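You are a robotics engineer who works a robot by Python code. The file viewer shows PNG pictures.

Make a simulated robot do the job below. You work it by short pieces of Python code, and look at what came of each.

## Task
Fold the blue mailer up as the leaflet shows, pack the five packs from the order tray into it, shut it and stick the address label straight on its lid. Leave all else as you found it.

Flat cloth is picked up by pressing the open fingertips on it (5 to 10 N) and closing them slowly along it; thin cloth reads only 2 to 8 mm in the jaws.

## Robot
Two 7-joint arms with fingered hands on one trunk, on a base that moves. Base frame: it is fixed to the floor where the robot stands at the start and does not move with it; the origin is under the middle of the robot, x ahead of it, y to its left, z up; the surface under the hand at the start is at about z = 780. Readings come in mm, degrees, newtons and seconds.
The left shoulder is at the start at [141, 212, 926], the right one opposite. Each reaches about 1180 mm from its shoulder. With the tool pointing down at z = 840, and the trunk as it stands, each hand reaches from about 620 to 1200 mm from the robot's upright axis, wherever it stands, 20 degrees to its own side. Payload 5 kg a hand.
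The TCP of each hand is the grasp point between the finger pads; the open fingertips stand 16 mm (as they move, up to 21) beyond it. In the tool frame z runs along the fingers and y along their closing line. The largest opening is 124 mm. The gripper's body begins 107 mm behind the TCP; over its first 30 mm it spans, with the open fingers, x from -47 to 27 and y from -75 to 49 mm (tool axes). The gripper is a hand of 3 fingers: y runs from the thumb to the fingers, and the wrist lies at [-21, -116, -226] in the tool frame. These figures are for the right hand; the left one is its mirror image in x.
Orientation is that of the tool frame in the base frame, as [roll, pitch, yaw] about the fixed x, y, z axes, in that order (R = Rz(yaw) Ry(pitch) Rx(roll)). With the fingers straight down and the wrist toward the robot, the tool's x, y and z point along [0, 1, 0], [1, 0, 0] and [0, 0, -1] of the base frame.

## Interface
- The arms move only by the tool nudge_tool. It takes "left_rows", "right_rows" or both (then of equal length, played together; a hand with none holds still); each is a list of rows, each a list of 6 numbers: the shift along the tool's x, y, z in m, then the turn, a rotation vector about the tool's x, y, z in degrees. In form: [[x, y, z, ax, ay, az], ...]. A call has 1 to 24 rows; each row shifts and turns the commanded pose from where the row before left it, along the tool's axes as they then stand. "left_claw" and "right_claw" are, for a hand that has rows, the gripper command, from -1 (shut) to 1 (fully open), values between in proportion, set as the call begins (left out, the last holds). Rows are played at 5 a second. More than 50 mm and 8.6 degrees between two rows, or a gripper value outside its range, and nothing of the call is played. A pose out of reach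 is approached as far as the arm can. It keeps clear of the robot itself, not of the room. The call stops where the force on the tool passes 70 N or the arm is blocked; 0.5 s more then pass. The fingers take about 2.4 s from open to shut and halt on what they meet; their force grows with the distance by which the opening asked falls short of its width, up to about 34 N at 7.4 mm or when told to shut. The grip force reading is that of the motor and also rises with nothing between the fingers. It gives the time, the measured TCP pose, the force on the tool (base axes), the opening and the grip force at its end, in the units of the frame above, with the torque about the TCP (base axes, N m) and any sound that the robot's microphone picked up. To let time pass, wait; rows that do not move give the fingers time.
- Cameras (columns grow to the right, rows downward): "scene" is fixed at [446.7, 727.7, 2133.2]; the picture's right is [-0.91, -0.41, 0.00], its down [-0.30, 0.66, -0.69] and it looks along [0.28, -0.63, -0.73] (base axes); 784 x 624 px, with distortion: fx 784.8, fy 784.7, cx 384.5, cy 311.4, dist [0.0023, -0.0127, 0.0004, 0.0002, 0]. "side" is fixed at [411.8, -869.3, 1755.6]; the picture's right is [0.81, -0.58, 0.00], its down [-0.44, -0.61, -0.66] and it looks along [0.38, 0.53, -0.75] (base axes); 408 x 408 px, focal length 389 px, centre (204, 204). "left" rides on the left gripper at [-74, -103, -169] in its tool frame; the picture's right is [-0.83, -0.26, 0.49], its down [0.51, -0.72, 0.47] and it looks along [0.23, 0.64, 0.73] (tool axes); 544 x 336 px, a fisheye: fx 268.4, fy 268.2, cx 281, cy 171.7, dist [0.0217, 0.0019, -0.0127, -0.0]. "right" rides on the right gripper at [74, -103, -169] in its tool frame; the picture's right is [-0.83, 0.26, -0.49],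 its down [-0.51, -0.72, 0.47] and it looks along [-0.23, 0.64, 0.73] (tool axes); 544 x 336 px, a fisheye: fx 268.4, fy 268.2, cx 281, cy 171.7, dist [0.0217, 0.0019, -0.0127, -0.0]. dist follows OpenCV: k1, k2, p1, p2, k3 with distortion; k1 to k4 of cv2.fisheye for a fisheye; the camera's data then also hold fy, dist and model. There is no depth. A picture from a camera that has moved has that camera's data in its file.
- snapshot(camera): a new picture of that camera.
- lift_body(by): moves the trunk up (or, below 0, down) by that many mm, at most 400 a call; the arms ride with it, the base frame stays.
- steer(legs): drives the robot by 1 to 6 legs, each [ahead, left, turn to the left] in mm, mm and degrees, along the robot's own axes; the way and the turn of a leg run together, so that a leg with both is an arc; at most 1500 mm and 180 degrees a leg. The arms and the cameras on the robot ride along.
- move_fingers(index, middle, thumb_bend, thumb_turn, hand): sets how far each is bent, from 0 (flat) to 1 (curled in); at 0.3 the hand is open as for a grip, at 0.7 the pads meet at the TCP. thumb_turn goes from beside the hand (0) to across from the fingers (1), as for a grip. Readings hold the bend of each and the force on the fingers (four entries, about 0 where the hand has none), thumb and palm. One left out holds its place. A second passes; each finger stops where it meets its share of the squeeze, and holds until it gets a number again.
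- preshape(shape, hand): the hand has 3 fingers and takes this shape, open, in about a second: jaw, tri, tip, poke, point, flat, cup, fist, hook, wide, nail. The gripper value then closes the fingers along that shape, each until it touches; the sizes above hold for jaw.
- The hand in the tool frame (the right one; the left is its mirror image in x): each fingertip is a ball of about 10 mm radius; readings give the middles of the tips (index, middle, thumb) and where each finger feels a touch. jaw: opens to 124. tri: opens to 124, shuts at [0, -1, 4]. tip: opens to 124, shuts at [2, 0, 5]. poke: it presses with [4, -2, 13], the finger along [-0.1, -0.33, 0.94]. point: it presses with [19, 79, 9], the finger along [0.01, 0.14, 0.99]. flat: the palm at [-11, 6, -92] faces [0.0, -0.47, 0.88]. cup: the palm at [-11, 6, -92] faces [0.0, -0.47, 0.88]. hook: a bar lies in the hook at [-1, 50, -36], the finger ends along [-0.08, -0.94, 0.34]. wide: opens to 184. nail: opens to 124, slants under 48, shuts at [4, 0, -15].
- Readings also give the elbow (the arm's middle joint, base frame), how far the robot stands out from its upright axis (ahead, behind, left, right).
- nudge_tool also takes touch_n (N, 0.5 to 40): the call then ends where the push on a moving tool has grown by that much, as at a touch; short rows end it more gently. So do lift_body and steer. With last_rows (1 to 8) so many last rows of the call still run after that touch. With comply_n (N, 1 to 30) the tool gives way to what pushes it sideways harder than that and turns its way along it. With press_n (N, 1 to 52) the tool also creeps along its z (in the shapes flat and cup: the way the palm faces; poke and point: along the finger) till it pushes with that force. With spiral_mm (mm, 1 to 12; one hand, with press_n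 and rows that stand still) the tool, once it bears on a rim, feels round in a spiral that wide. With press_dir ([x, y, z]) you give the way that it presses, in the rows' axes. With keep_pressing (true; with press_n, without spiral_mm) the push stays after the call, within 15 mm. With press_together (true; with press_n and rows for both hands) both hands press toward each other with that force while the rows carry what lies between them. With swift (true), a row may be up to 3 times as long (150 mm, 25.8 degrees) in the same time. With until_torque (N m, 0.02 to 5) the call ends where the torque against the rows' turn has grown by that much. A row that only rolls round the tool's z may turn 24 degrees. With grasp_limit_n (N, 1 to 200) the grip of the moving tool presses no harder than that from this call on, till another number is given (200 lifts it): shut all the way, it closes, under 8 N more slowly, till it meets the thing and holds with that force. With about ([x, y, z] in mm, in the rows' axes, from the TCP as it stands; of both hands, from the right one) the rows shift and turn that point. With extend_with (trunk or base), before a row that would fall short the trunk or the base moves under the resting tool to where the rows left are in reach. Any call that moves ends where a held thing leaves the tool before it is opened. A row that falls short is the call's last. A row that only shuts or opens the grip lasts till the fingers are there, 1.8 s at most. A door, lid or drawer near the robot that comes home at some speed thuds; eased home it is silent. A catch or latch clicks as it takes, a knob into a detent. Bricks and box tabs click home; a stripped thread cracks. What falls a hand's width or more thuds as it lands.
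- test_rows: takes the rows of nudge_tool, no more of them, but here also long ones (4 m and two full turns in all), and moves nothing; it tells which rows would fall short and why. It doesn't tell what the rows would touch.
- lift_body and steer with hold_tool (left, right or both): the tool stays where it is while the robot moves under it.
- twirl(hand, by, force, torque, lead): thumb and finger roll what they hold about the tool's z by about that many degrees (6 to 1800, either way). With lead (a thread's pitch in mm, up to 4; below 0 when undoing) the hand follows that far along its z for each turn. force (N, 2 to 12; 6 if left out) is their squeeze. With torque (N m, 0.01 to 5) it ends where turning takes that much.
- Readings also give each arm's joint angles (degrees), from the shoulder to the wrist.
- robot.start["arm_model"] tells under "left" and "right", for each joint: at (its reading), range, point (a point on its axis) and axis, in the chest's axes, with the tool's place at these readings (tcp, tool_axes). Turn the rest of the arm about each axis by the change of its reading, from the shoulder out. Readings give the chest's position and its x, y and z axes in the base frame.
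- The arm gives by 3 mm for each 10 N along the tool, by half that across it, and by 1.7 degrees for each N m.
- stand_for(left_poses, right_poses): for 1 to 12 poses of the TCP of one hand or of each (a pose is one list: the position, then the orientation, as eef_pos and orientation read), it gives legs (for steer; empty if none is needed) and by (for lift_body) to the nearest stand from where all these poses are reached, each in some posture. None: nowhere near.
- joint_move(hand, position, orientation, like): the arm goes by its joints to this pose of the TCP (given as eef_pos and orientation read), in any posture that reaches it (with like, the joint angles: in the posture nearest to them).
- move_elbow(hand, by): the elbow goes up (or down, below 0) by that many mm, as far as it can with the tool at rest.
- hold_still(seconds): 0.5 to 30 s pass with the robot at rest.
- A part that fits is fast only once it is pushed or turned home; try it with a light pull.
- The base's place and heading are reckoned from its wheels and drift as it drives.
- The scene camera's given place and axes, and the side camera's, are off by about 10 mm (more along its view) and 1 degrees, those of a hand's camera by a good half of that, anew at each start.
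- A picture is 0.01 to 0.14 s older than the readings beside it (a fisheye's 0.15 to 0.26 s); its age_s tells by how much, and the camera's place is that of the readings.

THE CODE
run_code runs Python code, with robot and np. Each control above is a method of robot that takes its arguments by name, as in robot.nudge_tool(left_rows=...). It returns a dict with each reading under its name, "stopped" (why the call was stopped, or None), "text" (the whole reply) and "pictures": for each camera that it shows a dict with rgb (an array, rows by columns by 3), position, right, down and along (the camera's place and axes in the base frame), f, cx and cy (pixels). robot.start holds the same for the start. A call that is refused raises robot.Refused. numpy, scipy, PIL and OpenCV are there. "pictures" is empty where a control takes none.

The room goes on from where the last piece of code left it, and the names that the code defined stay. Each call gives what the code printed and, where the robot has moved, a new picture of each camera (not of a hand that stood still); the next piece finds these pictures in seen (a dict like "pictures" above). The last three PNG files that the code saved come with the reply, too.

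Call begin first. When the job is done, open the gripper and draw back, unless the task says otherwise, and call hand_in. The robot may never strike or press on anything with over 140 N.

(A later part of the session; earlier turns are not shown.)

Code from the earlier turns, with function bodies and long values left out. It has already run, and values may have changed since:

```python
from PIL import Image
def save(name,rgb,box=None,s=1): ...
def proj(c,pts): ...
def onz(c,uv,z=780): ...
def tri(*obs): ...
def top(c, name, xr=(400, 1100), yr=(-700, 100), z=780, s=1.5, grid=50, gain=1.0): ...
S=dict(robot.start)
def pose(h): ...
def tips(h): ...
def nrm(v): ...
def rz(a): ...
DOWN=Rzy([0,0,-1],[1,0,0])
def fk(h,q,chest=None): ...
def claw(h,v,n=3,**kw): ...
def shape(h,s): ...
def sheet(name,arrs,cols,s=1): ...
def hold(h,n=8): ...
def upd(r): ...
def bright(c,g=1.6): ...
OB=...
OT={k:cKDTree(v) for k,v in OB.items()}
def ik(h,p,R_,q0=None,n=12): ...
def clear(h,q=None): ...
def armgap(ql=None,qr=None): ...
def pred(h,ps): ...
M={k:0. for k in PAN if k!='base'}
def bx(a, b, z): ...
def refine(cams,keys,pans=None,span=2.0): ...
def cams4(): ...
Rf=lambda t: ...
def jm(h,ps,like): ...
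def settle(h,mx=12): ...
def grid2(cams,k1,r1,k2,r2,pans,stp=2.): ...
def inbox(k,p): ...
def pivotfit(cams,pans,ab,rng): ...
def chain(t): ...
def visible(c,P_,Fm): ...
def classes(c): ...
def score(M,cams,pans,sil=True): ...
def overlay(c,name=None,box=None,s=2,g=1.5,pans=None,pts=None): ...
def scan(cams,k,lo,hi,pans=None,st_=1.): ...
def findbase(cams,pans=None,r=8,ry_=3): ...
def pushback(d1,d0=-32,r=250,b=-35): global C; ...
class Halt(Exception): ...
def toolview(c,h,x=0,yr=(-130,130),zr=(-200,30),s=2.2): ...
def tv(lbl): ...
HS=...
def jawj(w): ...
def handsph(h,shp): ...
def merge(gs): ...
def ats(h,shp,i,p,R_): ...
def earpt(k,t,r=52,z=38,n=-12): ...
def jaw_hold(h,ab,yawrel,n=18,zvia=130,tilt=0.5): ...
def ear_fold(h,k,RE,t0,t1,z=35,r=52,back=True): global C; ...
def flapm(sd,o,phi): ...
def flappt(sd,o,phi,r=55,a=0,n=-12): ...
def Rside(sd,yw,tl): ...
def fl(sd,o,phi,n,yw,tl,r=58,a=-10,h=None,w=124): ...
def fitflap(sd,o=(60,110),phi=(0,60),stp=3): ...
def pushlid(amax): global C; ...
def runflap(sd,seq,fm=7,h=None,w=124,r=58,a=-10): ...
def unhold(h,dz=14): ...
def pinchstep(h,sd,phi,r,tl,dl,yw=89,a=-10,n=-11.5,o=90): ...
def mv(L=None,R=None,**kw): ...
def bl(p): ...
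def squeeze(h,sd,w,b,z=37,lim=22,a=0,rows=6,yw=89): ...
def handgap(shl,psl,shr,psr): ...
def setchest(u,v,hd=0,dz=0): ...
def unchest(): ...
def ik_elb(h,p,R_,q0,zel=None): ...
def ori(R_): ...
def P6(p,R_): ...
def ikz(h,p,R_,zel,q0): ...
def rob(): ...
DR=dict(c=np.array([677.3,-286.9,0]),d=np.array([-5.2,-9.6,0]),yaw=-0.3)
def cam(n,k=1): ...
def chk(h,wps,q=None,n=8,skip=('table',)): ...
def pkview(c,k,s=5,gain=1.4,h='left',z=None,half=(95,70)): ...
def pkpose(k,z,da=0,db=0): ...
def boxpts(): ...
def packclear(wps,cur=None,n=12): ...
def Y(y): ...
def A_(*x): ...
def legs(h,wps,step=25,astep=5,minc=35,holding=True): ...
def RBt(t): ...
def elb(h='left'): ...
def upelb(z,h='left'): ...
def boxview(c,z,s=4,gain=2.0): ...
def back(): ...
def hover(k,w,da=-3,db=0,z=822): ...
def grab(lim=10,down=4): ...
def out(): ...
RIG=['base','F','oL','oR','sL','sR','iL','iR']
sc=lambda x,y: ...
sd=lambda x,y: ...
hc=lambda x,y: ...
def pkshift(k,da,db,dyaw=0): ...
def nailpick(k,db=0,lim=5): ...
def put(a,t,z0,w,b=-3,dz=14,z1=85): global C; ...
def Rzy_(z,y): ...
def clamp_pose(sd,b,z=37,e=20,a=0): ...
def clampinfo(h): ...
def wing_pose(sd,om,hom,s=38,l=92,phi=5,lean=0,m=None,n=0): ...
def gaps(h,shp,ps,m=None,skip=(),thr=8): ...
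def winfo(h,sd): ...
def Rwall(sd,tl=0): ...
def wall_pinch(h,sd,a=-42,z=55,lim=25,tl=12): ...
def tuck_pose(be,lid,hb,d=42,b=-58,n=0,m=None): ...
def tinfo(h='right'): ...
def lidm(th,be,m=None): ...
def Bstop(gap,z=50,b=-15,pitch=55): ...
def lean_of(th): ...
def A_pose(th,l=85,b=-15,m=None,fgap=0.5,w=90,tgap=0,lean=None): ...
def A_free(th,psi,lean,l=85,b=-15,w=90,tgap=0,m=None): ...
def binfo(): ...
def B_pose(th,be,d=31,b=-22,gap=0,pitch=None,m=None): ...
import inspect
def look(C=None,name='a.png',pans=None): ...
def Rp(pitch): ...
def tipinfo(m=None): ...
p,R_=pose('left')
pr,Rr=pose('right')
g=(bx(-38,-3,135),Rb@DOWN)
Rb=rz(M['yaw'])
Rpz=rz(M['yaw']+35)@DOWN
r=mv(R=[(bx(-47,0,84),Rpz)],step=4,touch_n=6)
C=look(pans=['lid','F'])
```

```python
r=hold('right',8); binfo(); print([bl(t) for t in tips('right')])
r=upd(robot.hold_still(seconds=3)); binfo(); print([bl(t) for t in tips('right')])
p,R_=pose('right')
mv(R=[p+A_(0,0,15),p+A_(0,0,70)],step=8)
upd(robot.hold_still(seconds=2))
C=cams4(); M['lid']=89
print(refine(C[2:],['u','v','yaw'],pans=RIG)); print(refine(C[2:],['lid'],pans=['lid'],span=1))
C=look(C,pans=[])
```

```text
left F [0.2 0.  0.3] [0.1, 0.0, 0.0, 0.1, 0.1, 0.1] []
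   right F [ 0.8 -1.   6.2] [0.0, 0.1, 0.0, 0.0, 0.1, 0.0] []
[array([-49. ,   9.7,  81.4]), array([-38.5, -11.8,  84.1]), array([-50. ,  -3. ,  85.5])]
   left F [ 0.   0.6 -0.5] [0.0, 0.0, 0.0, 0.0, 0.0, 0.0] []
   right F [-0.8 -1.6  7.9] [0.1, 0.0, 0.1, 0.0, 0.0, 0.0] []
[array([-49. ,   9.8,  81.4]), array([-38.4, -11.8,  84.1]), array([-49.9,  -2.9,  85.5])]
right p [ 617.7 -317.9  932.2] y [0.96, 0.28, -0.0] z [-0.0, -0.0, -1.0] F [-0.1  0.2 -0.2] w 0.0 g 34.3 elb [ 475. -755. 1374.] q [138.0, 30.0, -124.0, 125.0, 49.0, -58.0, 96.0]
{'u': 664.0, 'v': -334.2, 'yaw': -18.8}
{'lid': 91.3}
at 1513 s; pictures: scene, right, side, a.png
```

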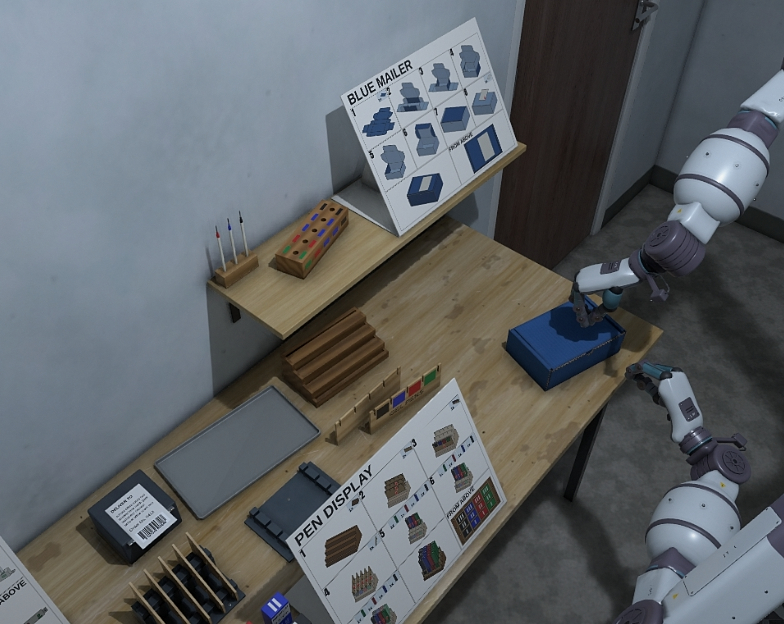

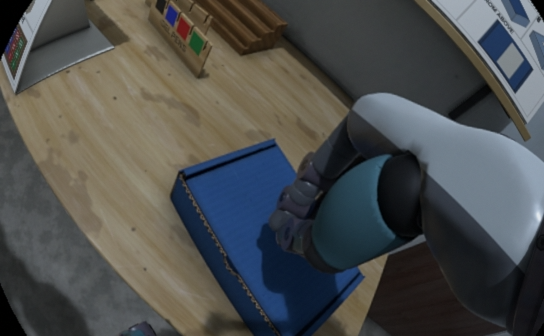

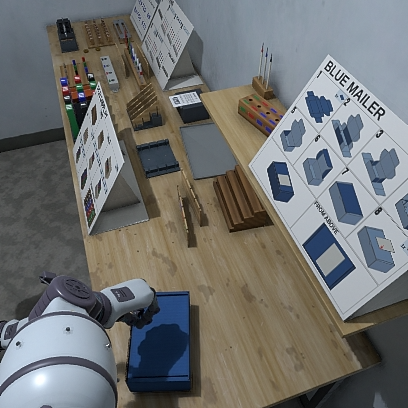

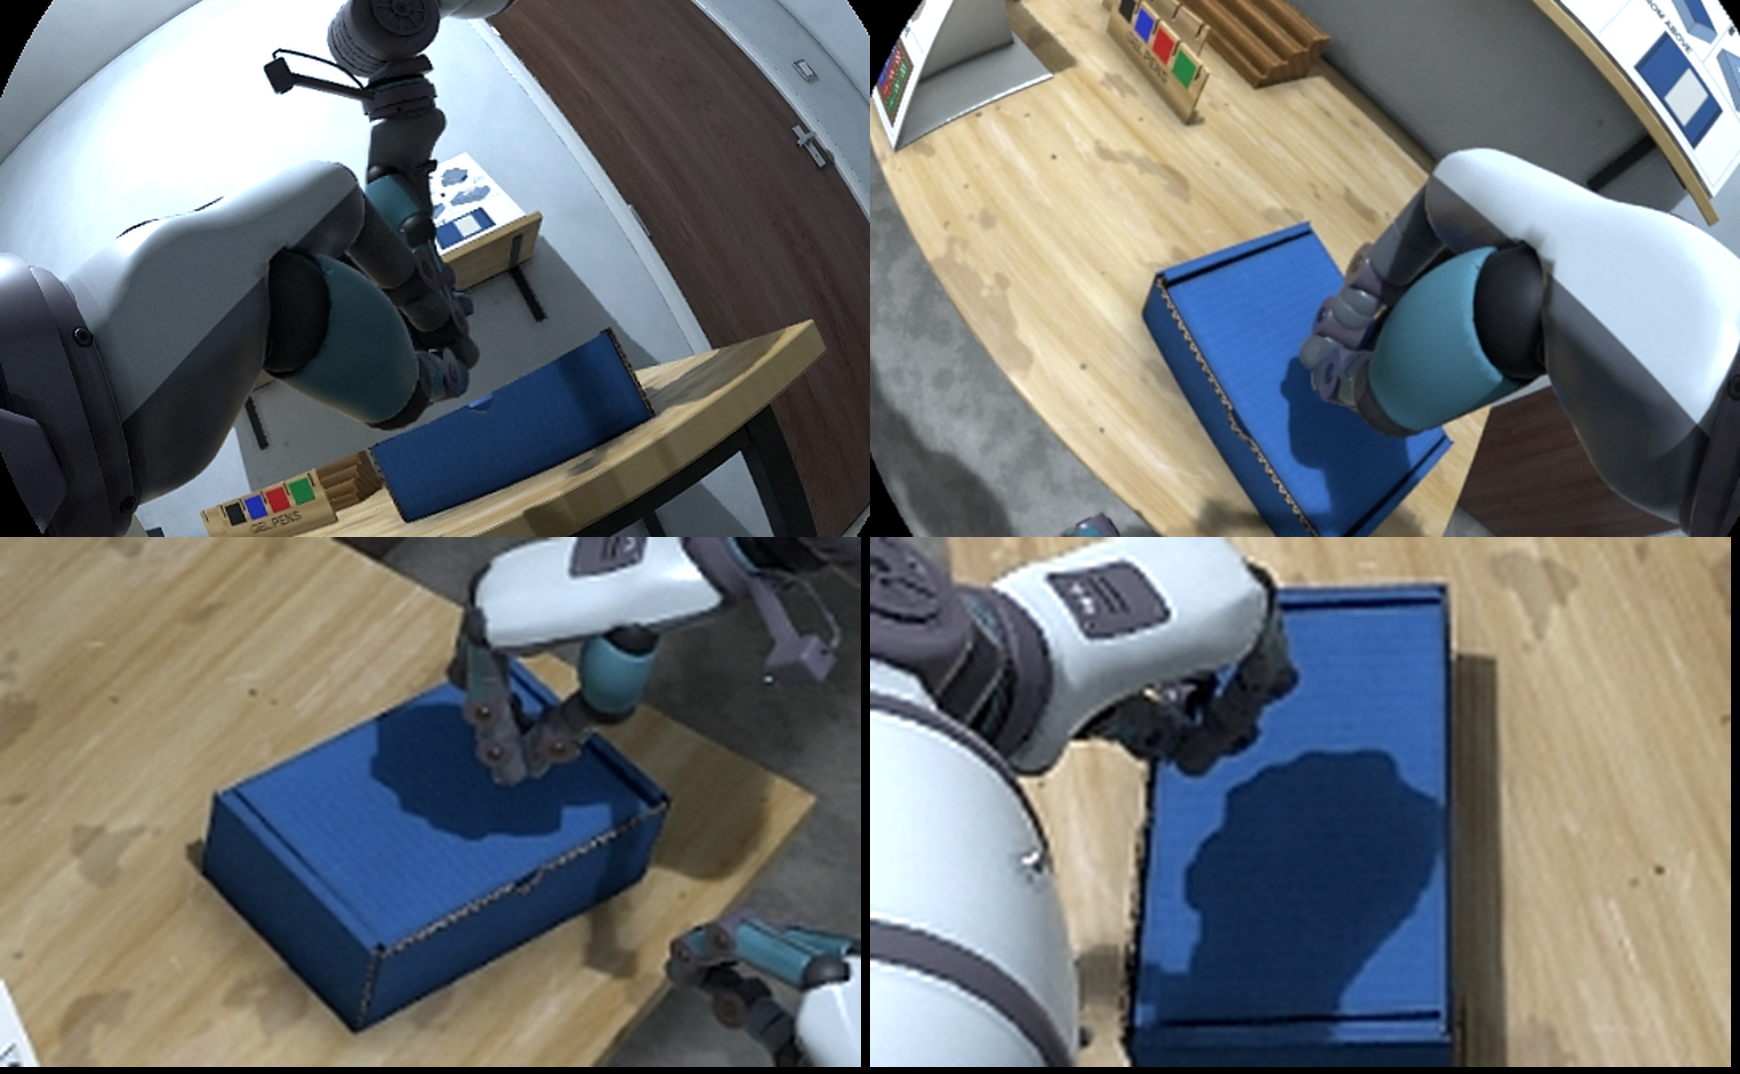

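```python
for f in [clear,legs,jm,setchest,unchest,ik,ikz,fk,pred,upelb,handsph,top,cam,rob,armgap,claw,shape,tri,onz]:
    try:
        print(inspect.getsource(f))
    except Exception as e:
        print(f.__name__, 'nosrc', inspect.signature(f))
print(OB); print(DR)
for h in('left','right'): print(h,[j['range'] for j in robot.start['arm_model'][h]['joints']] if 'joints' in robot.start['arm_model'][h] else robot.start['arm_model'][h])
print(rob()); print({k:v for k,v in S.items() if 'chest' in k or 'trunk' in k or 'stands' in k})
```

```text
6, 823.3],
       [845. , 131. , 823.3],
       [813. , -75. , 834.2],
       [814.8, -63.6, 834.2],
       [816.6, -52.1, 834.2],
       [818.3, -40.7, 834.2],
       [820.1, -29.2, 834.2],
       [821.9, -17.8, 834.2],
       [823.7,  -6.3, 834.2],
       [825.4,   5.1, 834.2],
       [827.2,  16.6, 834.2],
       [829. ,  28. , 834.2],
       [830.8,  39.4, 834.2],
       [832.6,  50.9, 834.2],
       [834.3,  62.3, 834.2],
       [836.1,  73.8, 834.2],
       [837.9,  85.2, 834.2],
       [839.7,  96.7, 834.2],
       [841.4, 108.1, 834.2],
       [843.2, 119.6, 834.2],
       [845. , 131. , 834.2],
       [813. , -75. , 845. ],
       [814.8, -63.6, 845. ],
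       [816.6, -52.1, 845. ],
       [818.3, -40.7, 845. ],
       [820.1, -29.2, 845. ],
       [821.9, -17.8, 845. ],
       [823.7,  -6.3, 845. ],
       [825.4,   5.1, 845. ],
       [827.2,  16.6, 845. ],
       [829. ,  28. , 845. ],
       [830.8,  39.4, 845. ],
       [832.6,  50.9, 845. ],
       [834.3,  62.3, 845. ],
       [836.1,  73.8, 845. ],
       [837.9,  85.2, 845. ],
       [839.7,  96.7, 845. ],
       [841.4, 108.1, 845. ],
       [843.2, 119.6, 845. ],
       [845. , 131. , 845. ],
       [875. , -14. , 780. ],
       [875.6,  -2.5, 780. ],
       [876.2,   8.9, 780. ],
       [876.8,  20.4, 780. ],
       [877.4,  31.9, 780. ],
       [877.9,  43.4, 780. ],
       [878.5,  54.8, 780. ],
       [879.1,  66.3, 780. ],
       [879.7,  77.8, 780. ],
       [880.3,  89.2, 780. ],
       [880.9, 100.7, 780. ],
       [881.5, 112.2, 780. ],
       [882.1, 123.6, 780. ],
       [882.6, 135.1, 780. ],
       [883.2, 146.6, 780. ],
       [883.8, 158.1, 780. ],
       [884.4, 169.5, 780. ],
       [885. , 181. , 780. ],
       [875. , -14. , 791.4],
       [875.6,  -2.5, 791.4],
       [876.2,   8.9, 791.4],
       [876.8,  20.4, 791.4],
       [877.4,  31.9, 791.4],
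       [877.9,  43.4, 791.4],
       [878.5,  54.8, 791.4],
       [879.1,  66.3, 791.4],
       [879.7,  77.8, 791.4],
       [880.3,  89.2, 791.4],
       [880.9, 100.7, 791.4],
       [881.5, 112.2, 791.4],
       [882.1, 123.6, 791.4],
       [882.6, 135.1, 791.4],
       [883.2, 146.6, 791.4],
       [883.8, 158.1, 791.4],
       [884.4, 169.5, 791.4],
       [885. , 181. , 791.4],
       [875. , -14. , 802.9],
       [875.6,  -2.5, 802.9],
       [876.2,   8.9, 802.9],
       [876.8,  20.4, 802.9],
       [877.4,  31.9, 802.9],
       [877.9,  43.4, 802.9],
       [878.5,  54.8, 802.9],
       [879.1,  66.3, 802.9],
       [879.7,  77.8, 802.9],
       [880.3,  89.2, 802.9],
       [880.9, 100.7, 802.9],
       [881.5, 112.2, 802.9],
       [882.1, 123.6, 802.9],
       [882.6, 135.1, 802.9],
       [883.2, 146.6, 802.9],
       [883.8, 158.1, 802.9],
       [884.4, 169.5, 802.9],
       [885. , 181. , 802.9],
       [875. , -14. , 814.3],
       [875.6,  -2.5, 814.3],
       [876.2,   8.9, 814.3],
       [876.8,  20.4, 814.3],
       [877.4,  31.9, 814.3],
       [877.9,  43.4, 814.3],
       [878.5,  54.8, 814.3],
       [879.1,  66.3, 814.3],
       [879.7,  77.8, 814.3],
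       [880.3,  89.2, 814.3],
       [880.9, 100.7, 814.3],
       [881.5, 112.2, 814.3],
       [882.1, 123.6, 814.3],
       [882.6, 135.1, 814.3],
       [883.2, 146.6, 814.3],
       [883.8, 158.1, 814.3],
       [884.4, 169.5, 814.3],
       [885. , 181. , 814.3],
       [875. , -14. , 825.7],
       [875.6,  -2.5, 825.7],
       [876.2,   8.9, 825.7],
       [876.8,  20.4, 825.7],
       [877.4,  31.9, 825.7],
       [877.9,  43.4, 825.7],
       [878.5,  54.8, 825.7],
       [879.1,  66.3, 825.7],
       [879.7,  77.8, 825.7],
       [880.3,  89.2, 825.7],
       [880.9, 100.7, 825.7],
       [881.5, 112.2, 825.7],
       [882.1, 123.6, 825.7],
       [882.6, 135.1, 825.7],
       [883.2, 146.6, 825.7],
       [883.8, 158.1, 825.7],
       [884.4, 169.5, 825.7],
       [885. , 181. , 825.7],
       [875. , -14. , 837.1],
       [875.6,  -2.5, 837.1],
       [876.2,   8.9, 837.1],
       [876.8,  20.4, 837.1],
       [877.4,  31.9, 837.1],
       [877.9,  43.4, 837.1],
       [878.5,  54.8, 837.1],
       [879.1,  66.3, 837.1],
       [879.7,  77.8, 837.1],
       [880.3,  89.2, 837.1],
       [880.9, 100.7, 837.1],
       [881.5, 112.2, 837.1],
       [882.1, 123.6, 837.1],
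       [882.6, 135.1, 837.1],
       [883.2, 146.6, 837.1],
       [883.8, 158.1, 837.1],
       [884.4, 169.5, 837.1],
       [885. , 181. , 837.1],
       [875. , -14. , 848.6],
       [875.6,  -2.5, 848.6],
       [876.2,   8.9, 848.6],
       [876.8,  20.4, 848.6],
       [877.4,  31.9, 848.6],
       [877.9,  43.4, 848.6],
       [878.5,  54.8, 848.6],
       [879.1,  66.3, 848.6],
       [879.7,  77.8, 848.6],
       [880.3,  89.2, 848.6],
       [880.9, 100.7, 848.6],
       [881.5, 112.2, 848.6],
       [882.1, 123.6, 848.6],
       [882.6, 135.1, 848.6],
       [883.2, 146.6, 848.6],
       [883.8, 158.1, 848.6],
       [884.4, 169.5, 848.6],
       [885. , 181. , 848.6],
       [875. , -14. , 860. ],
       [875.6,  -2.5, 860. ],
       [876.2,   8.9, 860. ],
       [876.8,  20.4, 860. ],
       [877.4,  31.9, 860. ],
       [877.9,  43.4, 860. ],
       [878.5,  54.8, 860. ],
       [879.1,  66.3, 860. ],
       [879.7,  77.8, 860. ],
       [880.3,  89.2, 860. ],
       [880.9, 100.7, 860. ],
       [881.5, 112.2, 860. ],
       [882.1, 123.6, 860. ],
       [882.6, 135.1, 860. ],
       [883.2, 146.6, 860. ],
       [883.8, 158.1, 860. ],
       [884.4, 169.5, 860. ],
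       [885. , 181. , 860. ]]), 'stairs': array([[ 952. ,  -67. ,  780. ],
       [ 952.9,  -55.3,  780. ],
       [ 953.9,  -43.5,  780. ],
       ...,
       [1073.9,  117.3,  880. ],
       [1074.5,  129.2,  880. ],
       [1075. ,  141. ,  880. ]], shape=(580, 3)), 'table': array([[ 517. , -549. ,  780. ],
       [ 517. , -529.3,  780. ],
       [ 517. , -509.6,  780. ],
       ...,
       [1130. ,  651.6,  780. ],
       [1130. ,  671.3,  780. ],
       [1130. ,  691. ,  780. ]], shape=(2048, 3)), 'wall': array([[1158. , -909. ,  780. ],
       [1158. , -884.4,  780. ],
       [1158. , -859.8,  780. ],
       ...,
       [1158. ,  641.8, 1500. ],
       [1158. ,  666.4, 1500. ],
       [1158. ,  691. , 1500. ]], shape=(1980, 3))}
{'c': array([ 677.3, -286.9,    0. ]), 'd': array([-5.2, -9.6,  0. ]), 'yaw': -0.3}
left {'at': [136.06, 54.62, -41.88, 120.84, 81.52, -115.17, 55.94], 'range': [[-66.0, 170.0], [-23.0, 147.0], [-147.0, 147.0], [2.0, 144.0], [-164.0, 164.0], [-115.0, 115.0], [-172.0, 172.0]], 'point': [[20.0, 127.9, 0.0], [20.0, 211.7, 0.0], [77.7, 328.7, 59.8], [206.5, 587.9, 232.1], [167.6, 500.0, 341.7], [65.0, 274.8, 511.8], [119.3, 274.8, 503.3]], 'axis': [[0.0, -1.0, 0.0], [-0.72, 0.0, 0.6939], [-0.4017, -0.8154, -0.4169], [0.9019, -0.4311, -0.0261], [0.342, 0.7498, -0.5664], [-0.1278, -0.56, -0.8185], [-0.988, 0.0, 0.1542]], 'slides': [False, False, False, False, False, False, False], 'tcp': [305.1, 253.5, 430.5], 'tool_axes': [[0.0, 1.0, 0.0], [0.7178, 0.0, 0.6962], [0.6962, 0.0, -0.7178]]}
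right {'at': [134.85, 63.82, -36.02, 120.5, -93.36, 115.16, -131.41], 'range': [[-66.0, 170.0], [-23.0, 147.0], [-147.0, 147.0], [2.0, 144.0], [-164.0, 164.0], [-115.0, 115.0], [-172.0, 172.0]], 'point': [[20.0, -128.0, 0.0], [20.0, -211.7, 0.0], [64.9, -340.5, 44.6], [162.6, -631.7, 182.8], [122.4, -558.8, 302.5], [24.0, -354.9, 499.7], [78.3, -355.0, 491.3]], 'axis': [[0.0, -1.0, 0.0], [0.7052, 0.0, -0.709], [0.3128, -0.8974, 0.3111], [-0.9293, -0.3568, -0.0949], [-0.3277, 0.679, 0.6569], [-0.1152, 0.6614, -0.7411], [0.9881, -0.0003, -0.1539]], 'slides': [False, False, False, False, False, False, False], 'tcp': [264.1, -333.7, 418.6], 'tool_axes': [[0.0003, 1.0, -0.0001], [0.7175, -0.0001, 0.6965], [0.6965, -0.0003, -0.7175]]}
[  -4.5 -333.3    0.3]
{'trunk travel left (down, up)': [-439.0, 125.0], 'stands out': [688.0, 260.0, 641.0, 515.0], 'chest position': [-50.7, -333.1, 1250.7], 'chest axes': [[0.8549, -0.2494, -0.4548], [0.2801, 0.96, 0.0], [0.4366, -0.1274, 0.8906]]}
at 1513 s; pictures: none, as the robot has not moved
```

```python
cs=cam('scene',4); cd=cam('side',4)
save('a.png',bright(cs,1.4),(60,440,330,624),5)
save('b.png',bright(cd,1.4),(40,0,250,180),6)
top(cd,'c.png',xr=(480,1200),yr=(300,1500),z=800,s=1.1,grid=100,gain=1.3)
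```

```text
at 1513 s; pictures: a.png, b.png, c.png
```

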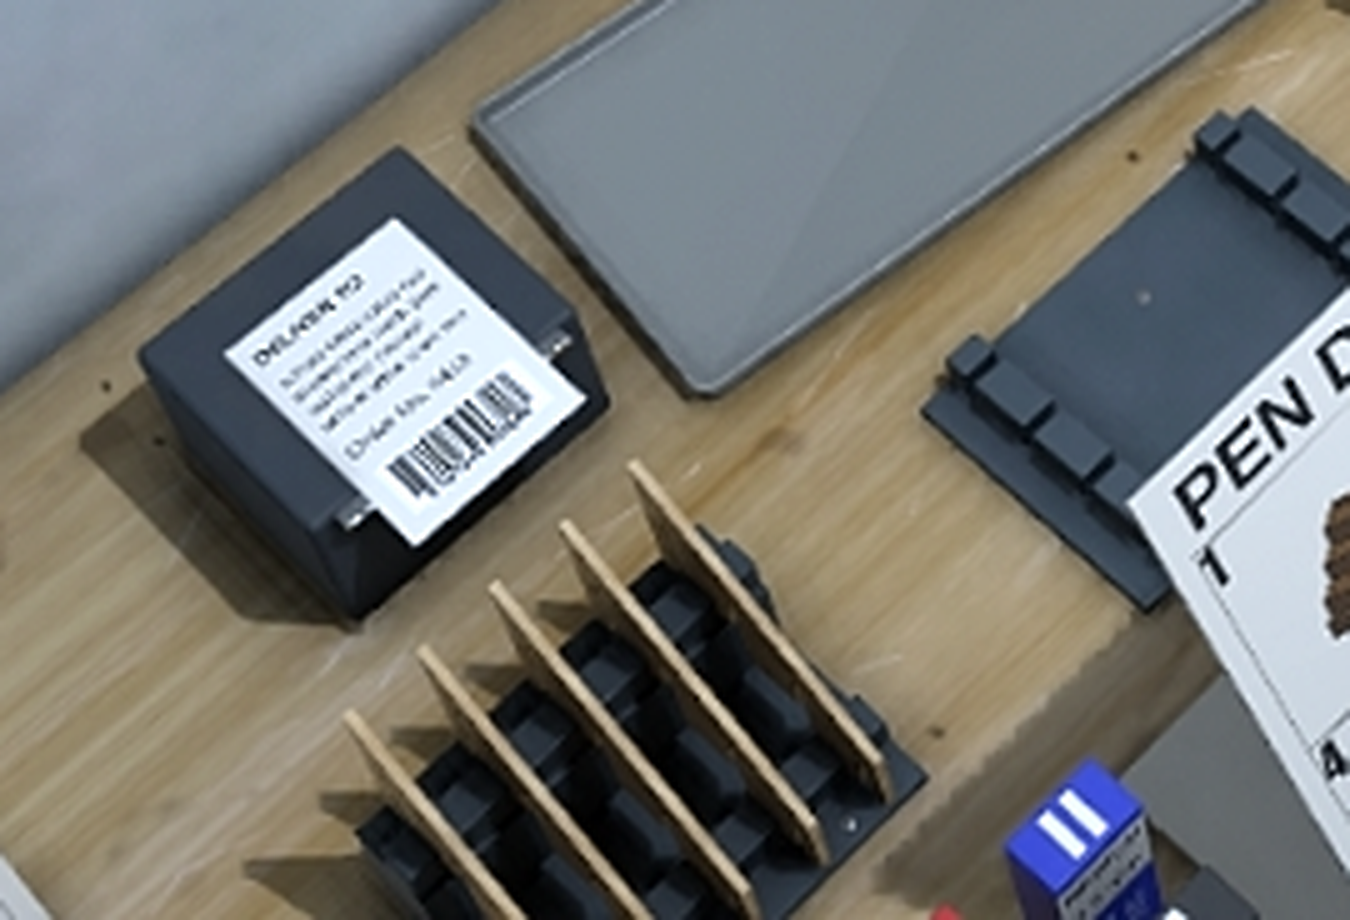

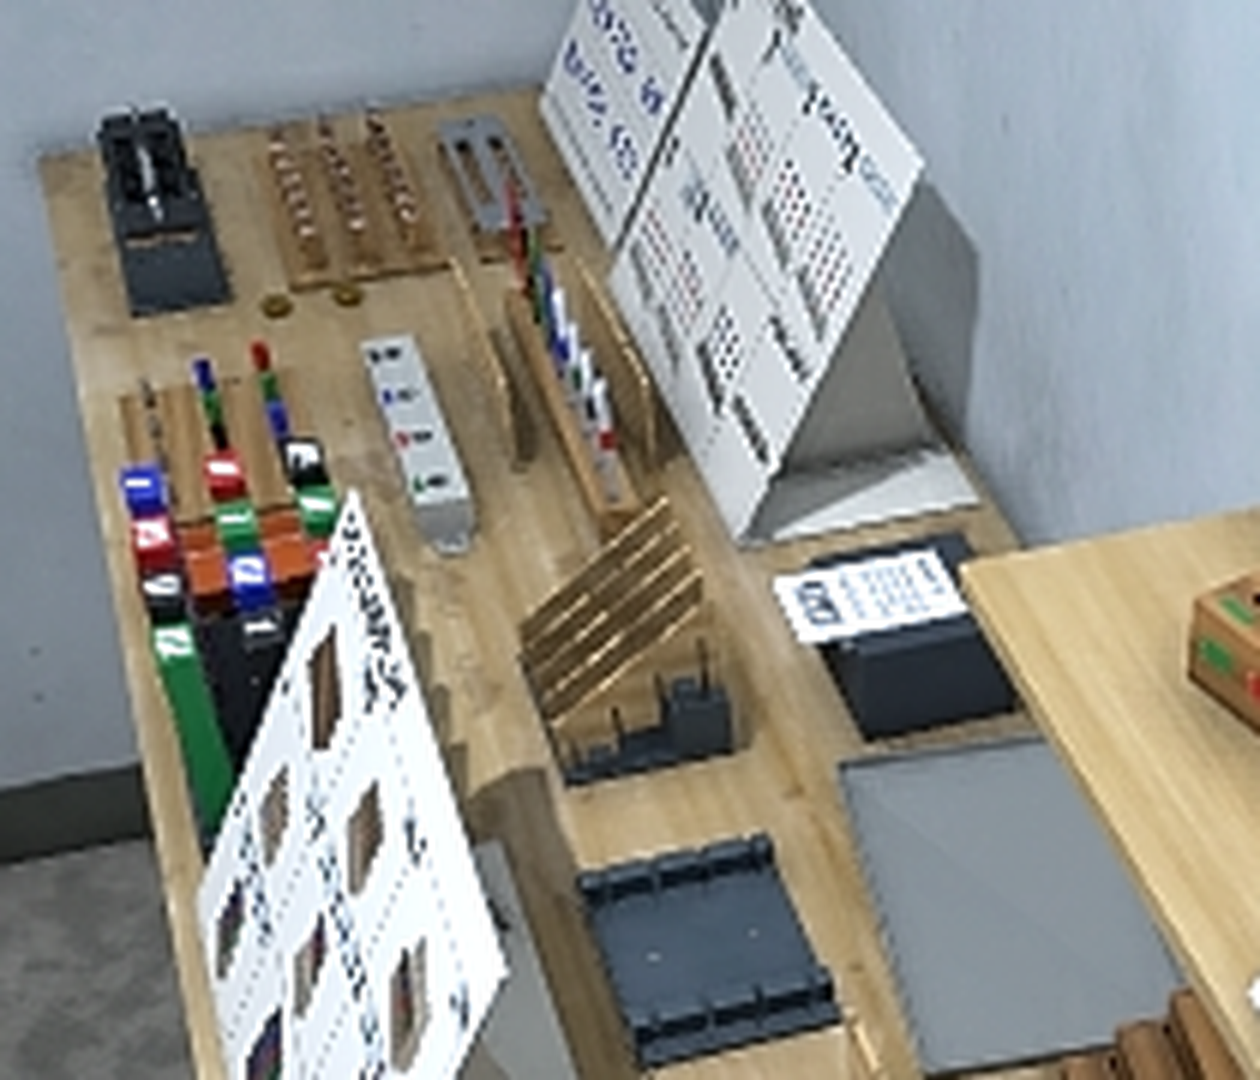

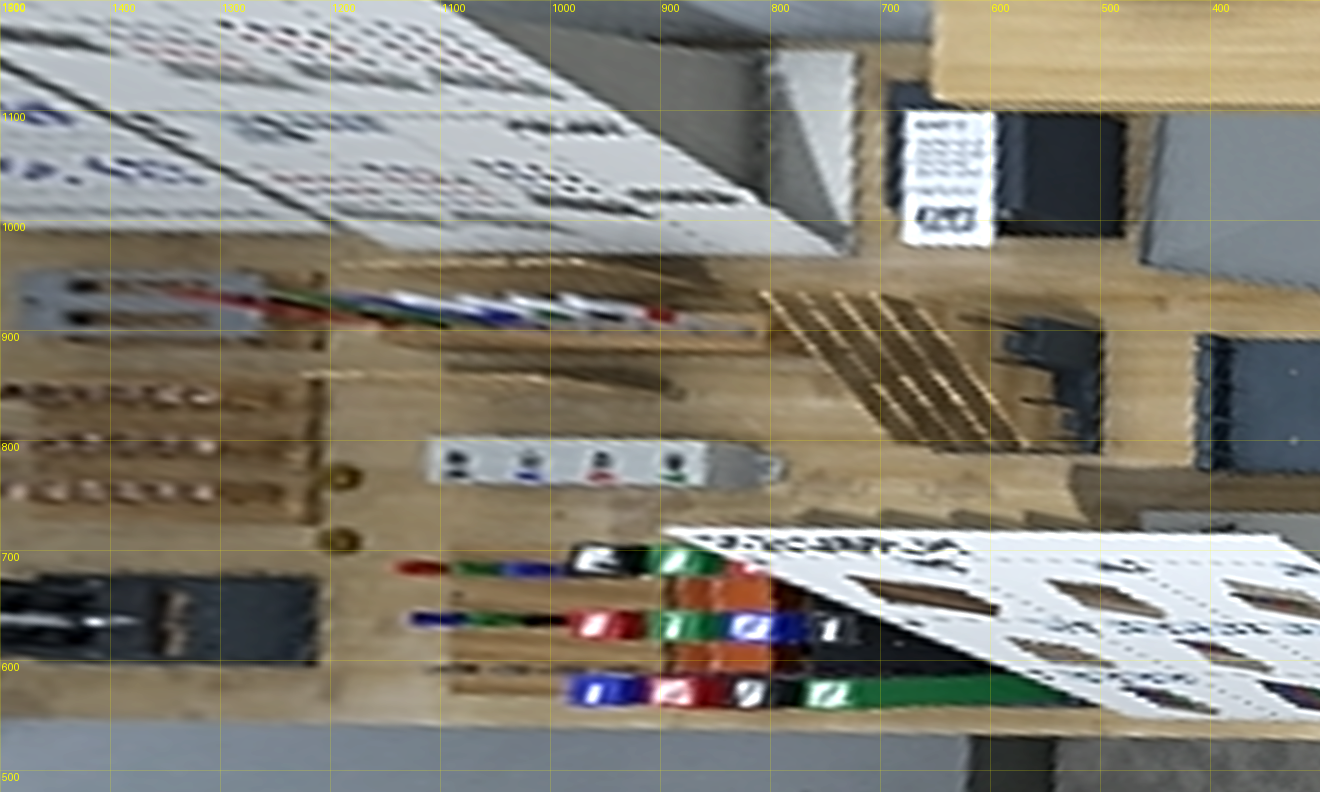

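```python
sa=lambda x,y:(x/5+60-0.5,y/5+440-0.5); sb=lambda x,y:(x/6+40-0.5,y/6-0.5)
for n,a,b in [('rack top R',(635,463),(703,595)),('rack top L',(350,712),(665,498)),('rack front R',(882,765),(548,722)),('lab nearR',(587,398),(800,643)),('lab nearL',(413,546),(775,578)),('lab farL',(224,353),(938,548)),('lab farR',(392,218),(970,612)),('prn frontR bot',(608,405),(868,738))]:
    p,e=tri((cs,sa(*a)),(cd,sb(*b))); print(n,p.round(),e)
for z in (900,920,940): print(z,onz(cs,sa(1075,820),z).round(), onz(cd,sb(175,640),z).round(), onz(cd,sb(145,482),z).round(),onz(cd,sb(305,455),z).round())
print(onz(cs,sa(1230,880),790).round())
```

```text
rack top R [901. 541. 895.] [2.2, 2.2]
rack top L [906. 660. 893.] [0.7, 0.7]
rack front R [789. 543. 821.] [0.6, 0.6]
lab nearR [957. 526. 854.] [1.2, 1.2]
lab nearL [962. 603. 853.] [0.5, 0.5]
lab farL [1077.  600.  852.] [1.0, 1.0]
lab farR [1074.  524.  851.] [0.6, 0.6]
prn frontR bot [993. 506. 781.] [0.9, 0.9]
900 [694. 532. 900.] [576. 595. 900.] [580. 784. 900.] [687. 782. 900.]
920 [686. 537. 920.] [578. 565. 920.] [582. 749. 920.] [685. 746. 920.]
940 [679. 542. 940.] [579. 534. 940.] [583. 714. 940.] [684. 711. 940.]
[680. 487. 790.]
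at 1513 s; pictures: none, as the robot has not moved
```

```python
from scipy.spatial import cKDTree
print({k:np.round(v).astype(int).tolist() for k,v in HS.items()})
def gridbox(u0,u1,v0,v1,z0,z1,s=8):
    g=np.stack(np.meshgrid(np.linspace(u0,u1,max(2,int((u1-u0)/s)+1)),np.linspace(v0,v1,max(2,int((v1-v0)/s)+1)),np.linspace(z0,z1,max(2,int((z1-z0)/s)+1))),-1).reshape(-1,3); return g
g=gridbox(785,906,538,662,780,896,4); g=g[g[:,2]<=821+(g[:,0]-789)*74/112+2]
OB['rack']=np.vstack([g,gridbox(785,912,518,540,780,830,5)])
OB['printer']=np.vstack([gridbox(993,1102,505,626,780,851,4),gridbox(985,993,512,618,845,850,3)])
OB['penboxes']=gridbox(555,705,505,800,780,935,12)
OB['leaf2']=gridbox(965,1150,720,1150,780,1080,20)
OB['tray']=gridbox(930,1120,195,492,780,795,8)
OB['plate']=gridbox(775,900,265,447,780,805,8)
for k in OB: OT[k]=cKDTree(OB[k])
print(jawj(0).round(),jawj(30).round())
```

```text
{'jaw124': [[9, 56, -43], [9, 66, -12], [9, 71, 4], [-14, 72, -50], [-15, 74, -15], [-16, 71, 5], [6, -53, -60], [2, -69, -20], [0, -72, 2]], 'jaw37': [[9, 47, -40], [9, 38, -9], [8, 28, 5], [-14, 56, -40], [-15, 42, -9], [-15, 28, 5], [6, -47, -60], [2, -43, -18], [0, -30, 4]], 'jaw0': [[9, 24, -40], [8, 13, -9], [8, 7, 4], [-14, 38, -36], [-15, 16, -10], [-15, 6, 3], [6, -34, -58], [2, -19, -19], [0, -8, 2]], 'poke': [[7, 18, -41], [5, 8, -11], [4, 3, 4], [-13, 37, -35], [-13, 3, -37], [-13, -4, -57], [8, -53, -62], [8, -28, -30], [9, -3, -49]], 'point': [[15, 67, -48], [18, 78, -16], [19, 78, 0], [-13, 25, -37], [-13, -5, -45], [-13, -9, -68], [18, -24, -60], [22, 9, -32], [23, 36, -33]], 'tip124': [[4, 55, -42], [1, 64, -13], [0, 71, 3], [-13, 38, -36], [-13, 3, -37], [-13, -4, -57], [6, -53, -60], [2, -69, -20], [0, -72, 2]]}
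[[  9.  24. -40.]
 [  8.  13.  -9.]
 [  8.   7.   4.]
 [-14.  38. -36.]
 [-15.  16. -10.]
 [-15.   6.   3.]
 [  6. -34. -58.]
 [  2. -19. -19.]
 [  0.  -8.   2.]] [[  9.  43. -40.]
 [  9.  33.  -9.]
 [  8.  24.   5.]
 [-14.  53. -39.]
 [-15.  37.  -9.]
 [-15.  24.   5.]
 [  6. -45. -60.]
 [  2. -38. -18.]
 [  0. -26.   4.]]
at 1513 s; pictures: none, as the robot has not moved
```

```python
p,R_=pose('right')
mv(R=[p+A_(0,0,120)])
print([k for k in S if k.startswith('right')])
r=shape('right','tip')
print(r['text'])
```

```text
right p [ 618.1 -315.5 1052.9] y [0.96, 0.28, -0.0] z [-0.0, -0.0, -1.0] F [-0.2 -0.5  0.3] w 0.0 g 34.3 elb [ 435. -769. 1451.] q [148.0, 32.0, -120.0, 126.0, 65.0, -58.0, 88.0]
['right_eef_pos', 'right_orientation', 'right_contact_force', 'right_torque', 'right_width', 'right_grip_force', 'right_shape', 'right_bend', 'right_finger forces', 'right_fingertips', 'right_joint angles', 'right_elbow', "right joints allow a turn about the tool's z of", 'right hand out of reach, approached as far as the arm can', 'right_still pressing with']
clock: 1514.8
left_eef_pos: [378.2, -426.4, 873.4]
left_orientation: [113.9, 0.0, 54.9]
left_contact_force: [-0.7, -0.8, -0.4]
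left_torque: [0.0, -0.05, 0.01]
left_width: 0.0
left_grip_force: 34.1
left_shape: jaw
left_bend: [0.71, 0.72, 0.73, 1.0]
left_finger forces: [0.0, 0.1, 0.1, 0.1, 0.0, 0.0]
left_fingertips: [[-9.0, 4.3, 5.0], [14.4, 2.4, 2.8], [0.8, -5.3, 2.1]]
left_joint angles: [51.2, 51.4, -87.9, 132.6, -81.1, -68.7, 103.5]
left_elbow: [253.0, 167.0, 948.1]
right_eef_pos: [502.0, -479.0, 1052.8]
right_orientation: [-180.0, 0.0, 89.5]
right_contact_force: [-0.1, -0.1, 0.3]
right_torque: [0.03, 0.01, 0.01]
right_width: 112.1
right_grip_force: 0.0
right_shape: tip
right_bend: [0.32, 0.93, 0.34, 0.99]
right_finger forces: [0.1, 0.0, 0.1, 0.0, 0.0, 0.0]
right_fingertips: [[1.5, 65.9, 4.2], [-13.5, -3.7, -55.9], [-0.6, -64.5, 3.2]]
right_joint angles: [148.5, 31.9, -119.9, 125.9, 64.8, -57.6, 88.0]
right_elbow: [197.0, -861.1, 1450.8]
trunk travel left (down, up): [-439.0, 125.0]
robot x, y, heading: [-99.5, -318.1, -16.3]
stands out: [703.0, 260.0, 641.0, 528.0]
chest position: [-51.5, -332.2, 1251.9]
chest axes: [[0.8565, -0.2499, -0.4517], [0.2801, 0.96, 0.0], [0.4336, -0.1265, 0.8922]]
at 1515 s; pictures: scene, right, side
```

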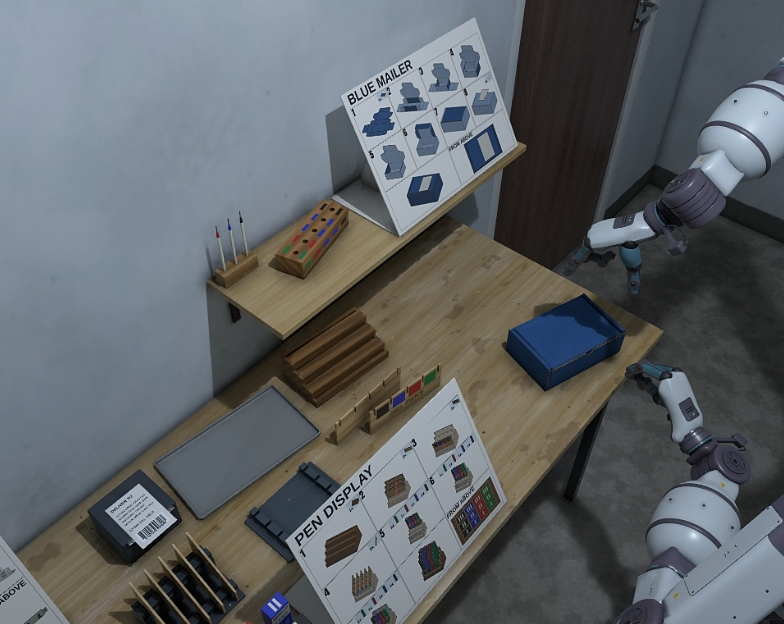

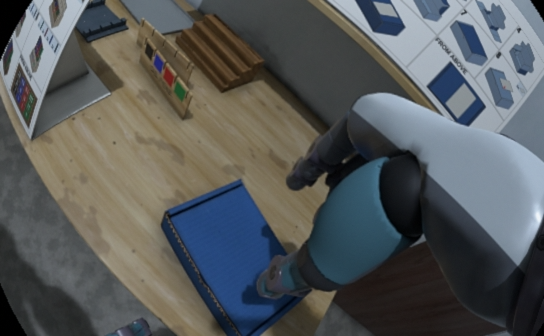

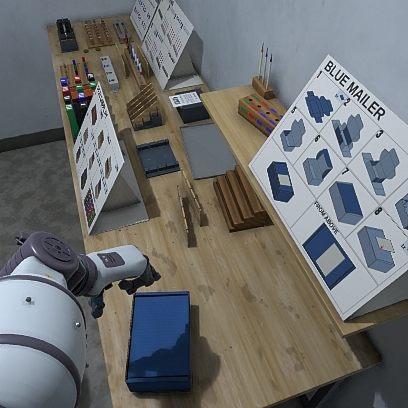

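```python
for w in (40,24,10):
    claw('right',w/62-1,8); print(w,S['right_width'],S['right_fingertips'],S['right_grip_force'])
for g in (5,10,20,200):
    claw('right',-1,8,grasp_limit_n=g); print('g',g,S['right_width'],S['right_fingertips'],S['right_grip_force'])
c=cam('right',2); c2=cam('scene',2); u,v=proj(c2,np.array([pose('right')[0]]))[0]
sheet('a.png',[np.array(Image.fromarray(bright(c,1.8)).crop((200,60,460,300)).resize((780,720),Image.LANCZOS)),np.array(Image.fromarray(bright(c2,1.6)).crop((int(u-55),int(v-70),int(u+75),int(v+50))).resize((780,720),Image.LANCZOS))],2)
```

```text
40 38.3 [[0.3, 30.2, 4.3], [-13.1, -5.8, -56.3], [0.1, -30.8, 4.4]] 0.1
24 23.2 [[1.9, 21.5, 5.2], [-13.1, -4.4, -56.9], [-0.3, -22.8, 4.2]] 0.1
10 8.6 [[3.2, 14.5, 5.9], [-13.1, -4.4, -56.9], [0.3, -16.1, 4.0]] 0.0
g 5 0.0 [[3.5, 6.3, 5.3], [-13.4, -3.7, -67.6], [0.1, -10.6, 4.1]] 4.7
g 10 0.0 [[3.6, 4.9, 5.1], [-12.7, -4.0, -57.3], [-0.5, -10.5, 3.7]] 9.9
g 20 0.0 [[3.6, 4.9, 5.1], [-12.7, -4.0, -57.3], [-0.5, -10.5, 3.7]] 20.0
g 200 0.0 [[3.6, 4.9, 5.1], [-12.7, -4.0, -57.3], [-0.5, -10.5, 3.7]] 33.6
at 1530 s; pictures: scene, right, side, a.png
```

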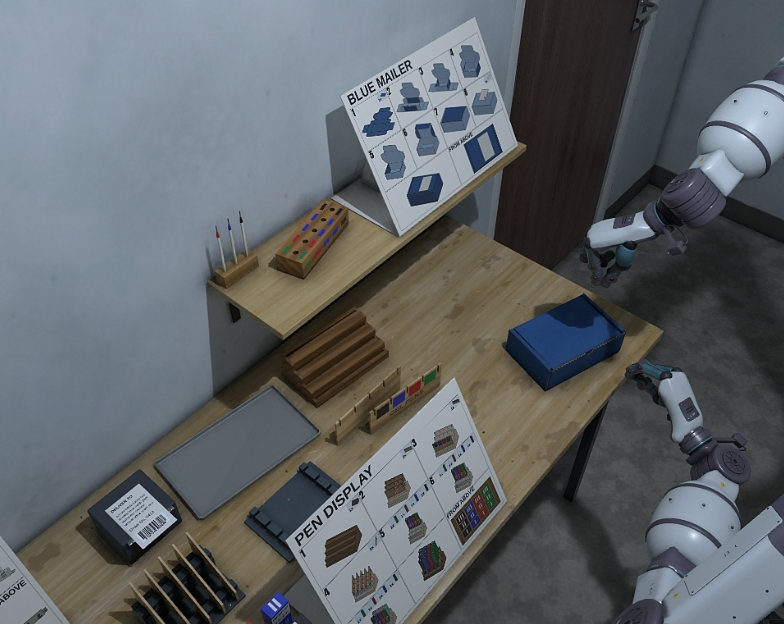

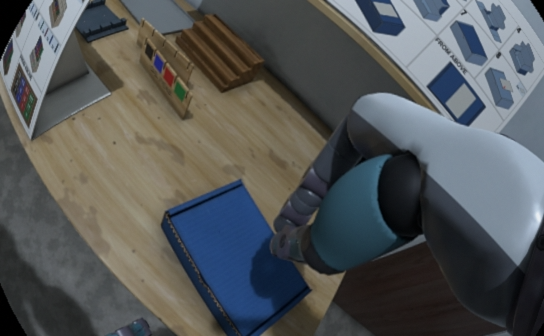

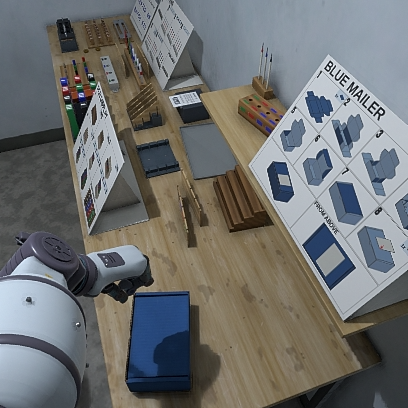

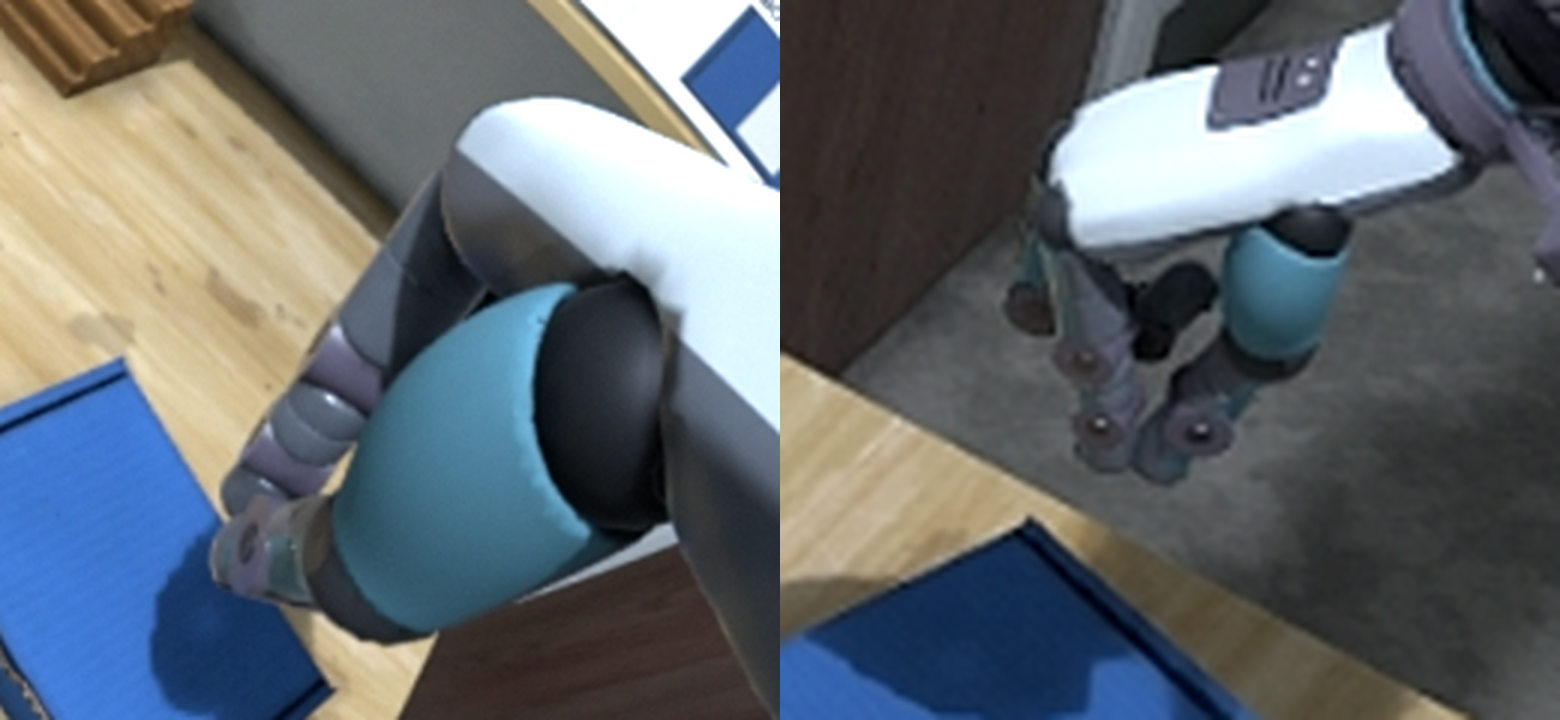

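```python
HS['tip0']=[[7,23,-40],[5,13,-9],[3.5,8,5.3],[-13,38,-36],[-13,3,-37],[-13,-4,-57],[6,-35,-58],[2,-21,-19],[0,-10.5,4]]
HS['tip30']=[[5,43,-40],[2,33,-9],[1,26,5],[-13,38,-36],[-13,3,-37],[-13,-4,-57],[6,-45,-60],[2,-38,-18],[0,-27,4]]
PO=A_(1.8,-1.2,4.8); PN=nrm(A_(3.3,19.5,1.6))
def pinchR(psi):
    f=nrm(A_(0,0,1)-PN*PN[2]); Tt=np.column_stack([f,np.cross(-PN,f),-PN])  # forward, left, up in tool axes
    return rz(psi)@Tt.T
def pinchP(pt,psi): R_=pinchR(psi); return (np.array(pt,float)-R_@PO,R_)
def hclear(h,shp,ps,keys=('rack','printer','tray','plate','table')):
    nm,P_,r=handsph(h,shp); P_=P_@ps[1].T+ps[0]; out={}
    for k in keys:
        d=OT[k].query(P_)[0]-r; i=d.argmin(); out[k]=(int(round(d[i])),nm[i])
    return out
for psi in (45,55,65,75,90): print(psi,hclear('right','tip30',pinchP((970,543,853),psi)))
S0=dict(S)
for (su,sv) in [(236,200),(236,350),(236,500),(236,650),(150,500)]:
    setchest(su,sv)
    for psi in (55,70):
        ps=pinchP((970,543,853),psi)
        for zel in (1250,1400):
            best=None
            for q0 in ([110,40,-110,80,-80,-60,0],[110,40,-110,80,60,-50,-80],[110,40,-110,80,100,60,90],[110,40,-110,80,-60,60,90],[110,40,-110,80,60,60,-90]):
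                q,e=ikz('right',*ps,zel,q0)
                if e<1: print((su,sv),psi,zel,q.round().astype(int).tolist(),fk('right',q)[2][3].round().tolist(),{k:x[0] for k,x in clear('right',q).items() if k in('penleaf','shelf','mleaf','penboxes','wall')}); break
            else: print((su,sv),psi,zel,'none')
unchest()
```

```text
45 {'rack': (-9, 'm1'), 'printer': (17, 'i3'), 'tray': (11, 'i1'), 'plate': (15, 'i1'), 'table': (22, 'i1')}
55 {'rack': (2, 'm1'), 'printer': (18, 'i3'), 'tray': (9, 'i1'), 'plate': (10, 'i1'), 'table': (23, 'i1')}
65 {'rack': (10, 'm1'), 'printer': (18, 'i3'), 'tray': (9, 'i1'), 'plate': (11, 'm1'), 'table': (23, 'i1')}
75 {'rack': (18, 'm1'), 'printer': (18, 'i3'), 'tray': (8, 'i1'), 'plate': (17, 'm1'), 'table': (22, 'i1')}
90 {'rack': (30, 'm1'), 'printer': (17, 'i2'), 'tray': (7, 'i1'), 'plate': (38, 'palm'), 'table': (22, 'i1')}
(236, 200) 55 1250 [133, 1, -127, 95, 29, -20, -80] [790.0, 11.0, 1250.0] {'penleaf': 60, 'shelf': 46}
(236, 200) 55 1400 [148, -15, -147, 95, -25, -19, -3] [739.0, 134.0, 1353.0] {'penleaf': 52, 'shelf': 70}
(236, 200) 70 1250 [133, 3, -129, 91, -96, 4, 33] [791.0, -5.0, 1250.0] {'shelf': 6}
(236, 200) 70 1400 [145, -11, -147, 91, -82, -15, 37] [757.0, 95.0, 1335.0] {'penleaf': 89, 'shelf': 18}
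(236, 350) 55 1250 [133, 18, -129, 108, 22, -18, -84] [774.0, 14.0, 1250.0] {'penleaf': 54, 'shelf': 51}
(236, 350) 55 1400 [146, 4, -147, 108, -29, -19, -17] [763.0, 124.0, 1352.0] {'penleaf': 58, 'shelf': 62}
(236, 350) 70 1250 [133, 20, -130, 102, -68, 4, -5] [771.0, 1.0, 1250.0] {'penleaf': 86, 'shelf': 11}
(236, 350) 70 1400 [144, 8, -147, 102, 88, 14, -148] [767.0, 93.0, 1337.0] {'shelf': 16}
(236, 500) 55 1250 [135, 36, -133, 114, -153, 11, 80] [715.0, 31.0, 1250.0] {'penleaf': 35, 'shelf': 67}
(236, 500) 55 1400 [145, 26, -147, 114, -36, -12, -28] [731.0, 96.0, 1324.0] {'penleaf': 50, 'shelf': 68}
(236, 500) 70 1250 [135, 36, -133, 107, -28, 10, -55] [713.0, 28.0, 1250.0] {'penleaf': 67, 'shelf': 24}
(236, 500) 70 1400 [144, 27, -147, 107, 44, 12, -119] [729.0, 86.0, 1315.0] {'penleaf': 79, 'shelf': 23}
(236, 650) 55 1250 [139, 51, -139, 114, -64, 6, -20] [626.0, 79.0, 1250.0] {'penleaf': 7, 'shelf': 89}
(236, 650) 55 1400 [145, 47, -147, 114, 19, 3, -98] [642.0, 103.0, 1285.0] {'penleaf': 18, 'shelf': 87}
(236, 650) 70 1250 [139, 50, -139, 106, -18, 22, -75] [636.0, 88.0, 1250.0] {'penleaf': 39, 'shelf': 44}
(236, 650) 70 1400 [144, 45, -147, 106, 1, 21, -90] [651.0, 111.0, 1284.0] {'penleaf': 51, 'shelf': 42}
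(150, 500) 55 1250 [134, 31, -133, 101, -89, 4, 19] [648.0, 64.0, 1250.0] {'penleaf': 14, 'shelf': 84}
(150, 500) 55 1400 [143, 22, -147, 101, -88, -8, 27] [660.0, 126.0, 1315.0] {'penleaf': 27, 'shelf': 85}
(150, 500) 70 1250 [134, 30, -134, 92, -6, 19, -74] [653.0, 72.0, 1250.0] {'penleaf': 45, 'shelf': 40}
(150, 500) 70 1400 [141, 23, -147, 93, 30, 21, -103] [663.0, 122.0, 1302.0] {'penleaf': 57, 'shelf': 40}
at 1530 s; pictures: none, as the robot has not moved
```

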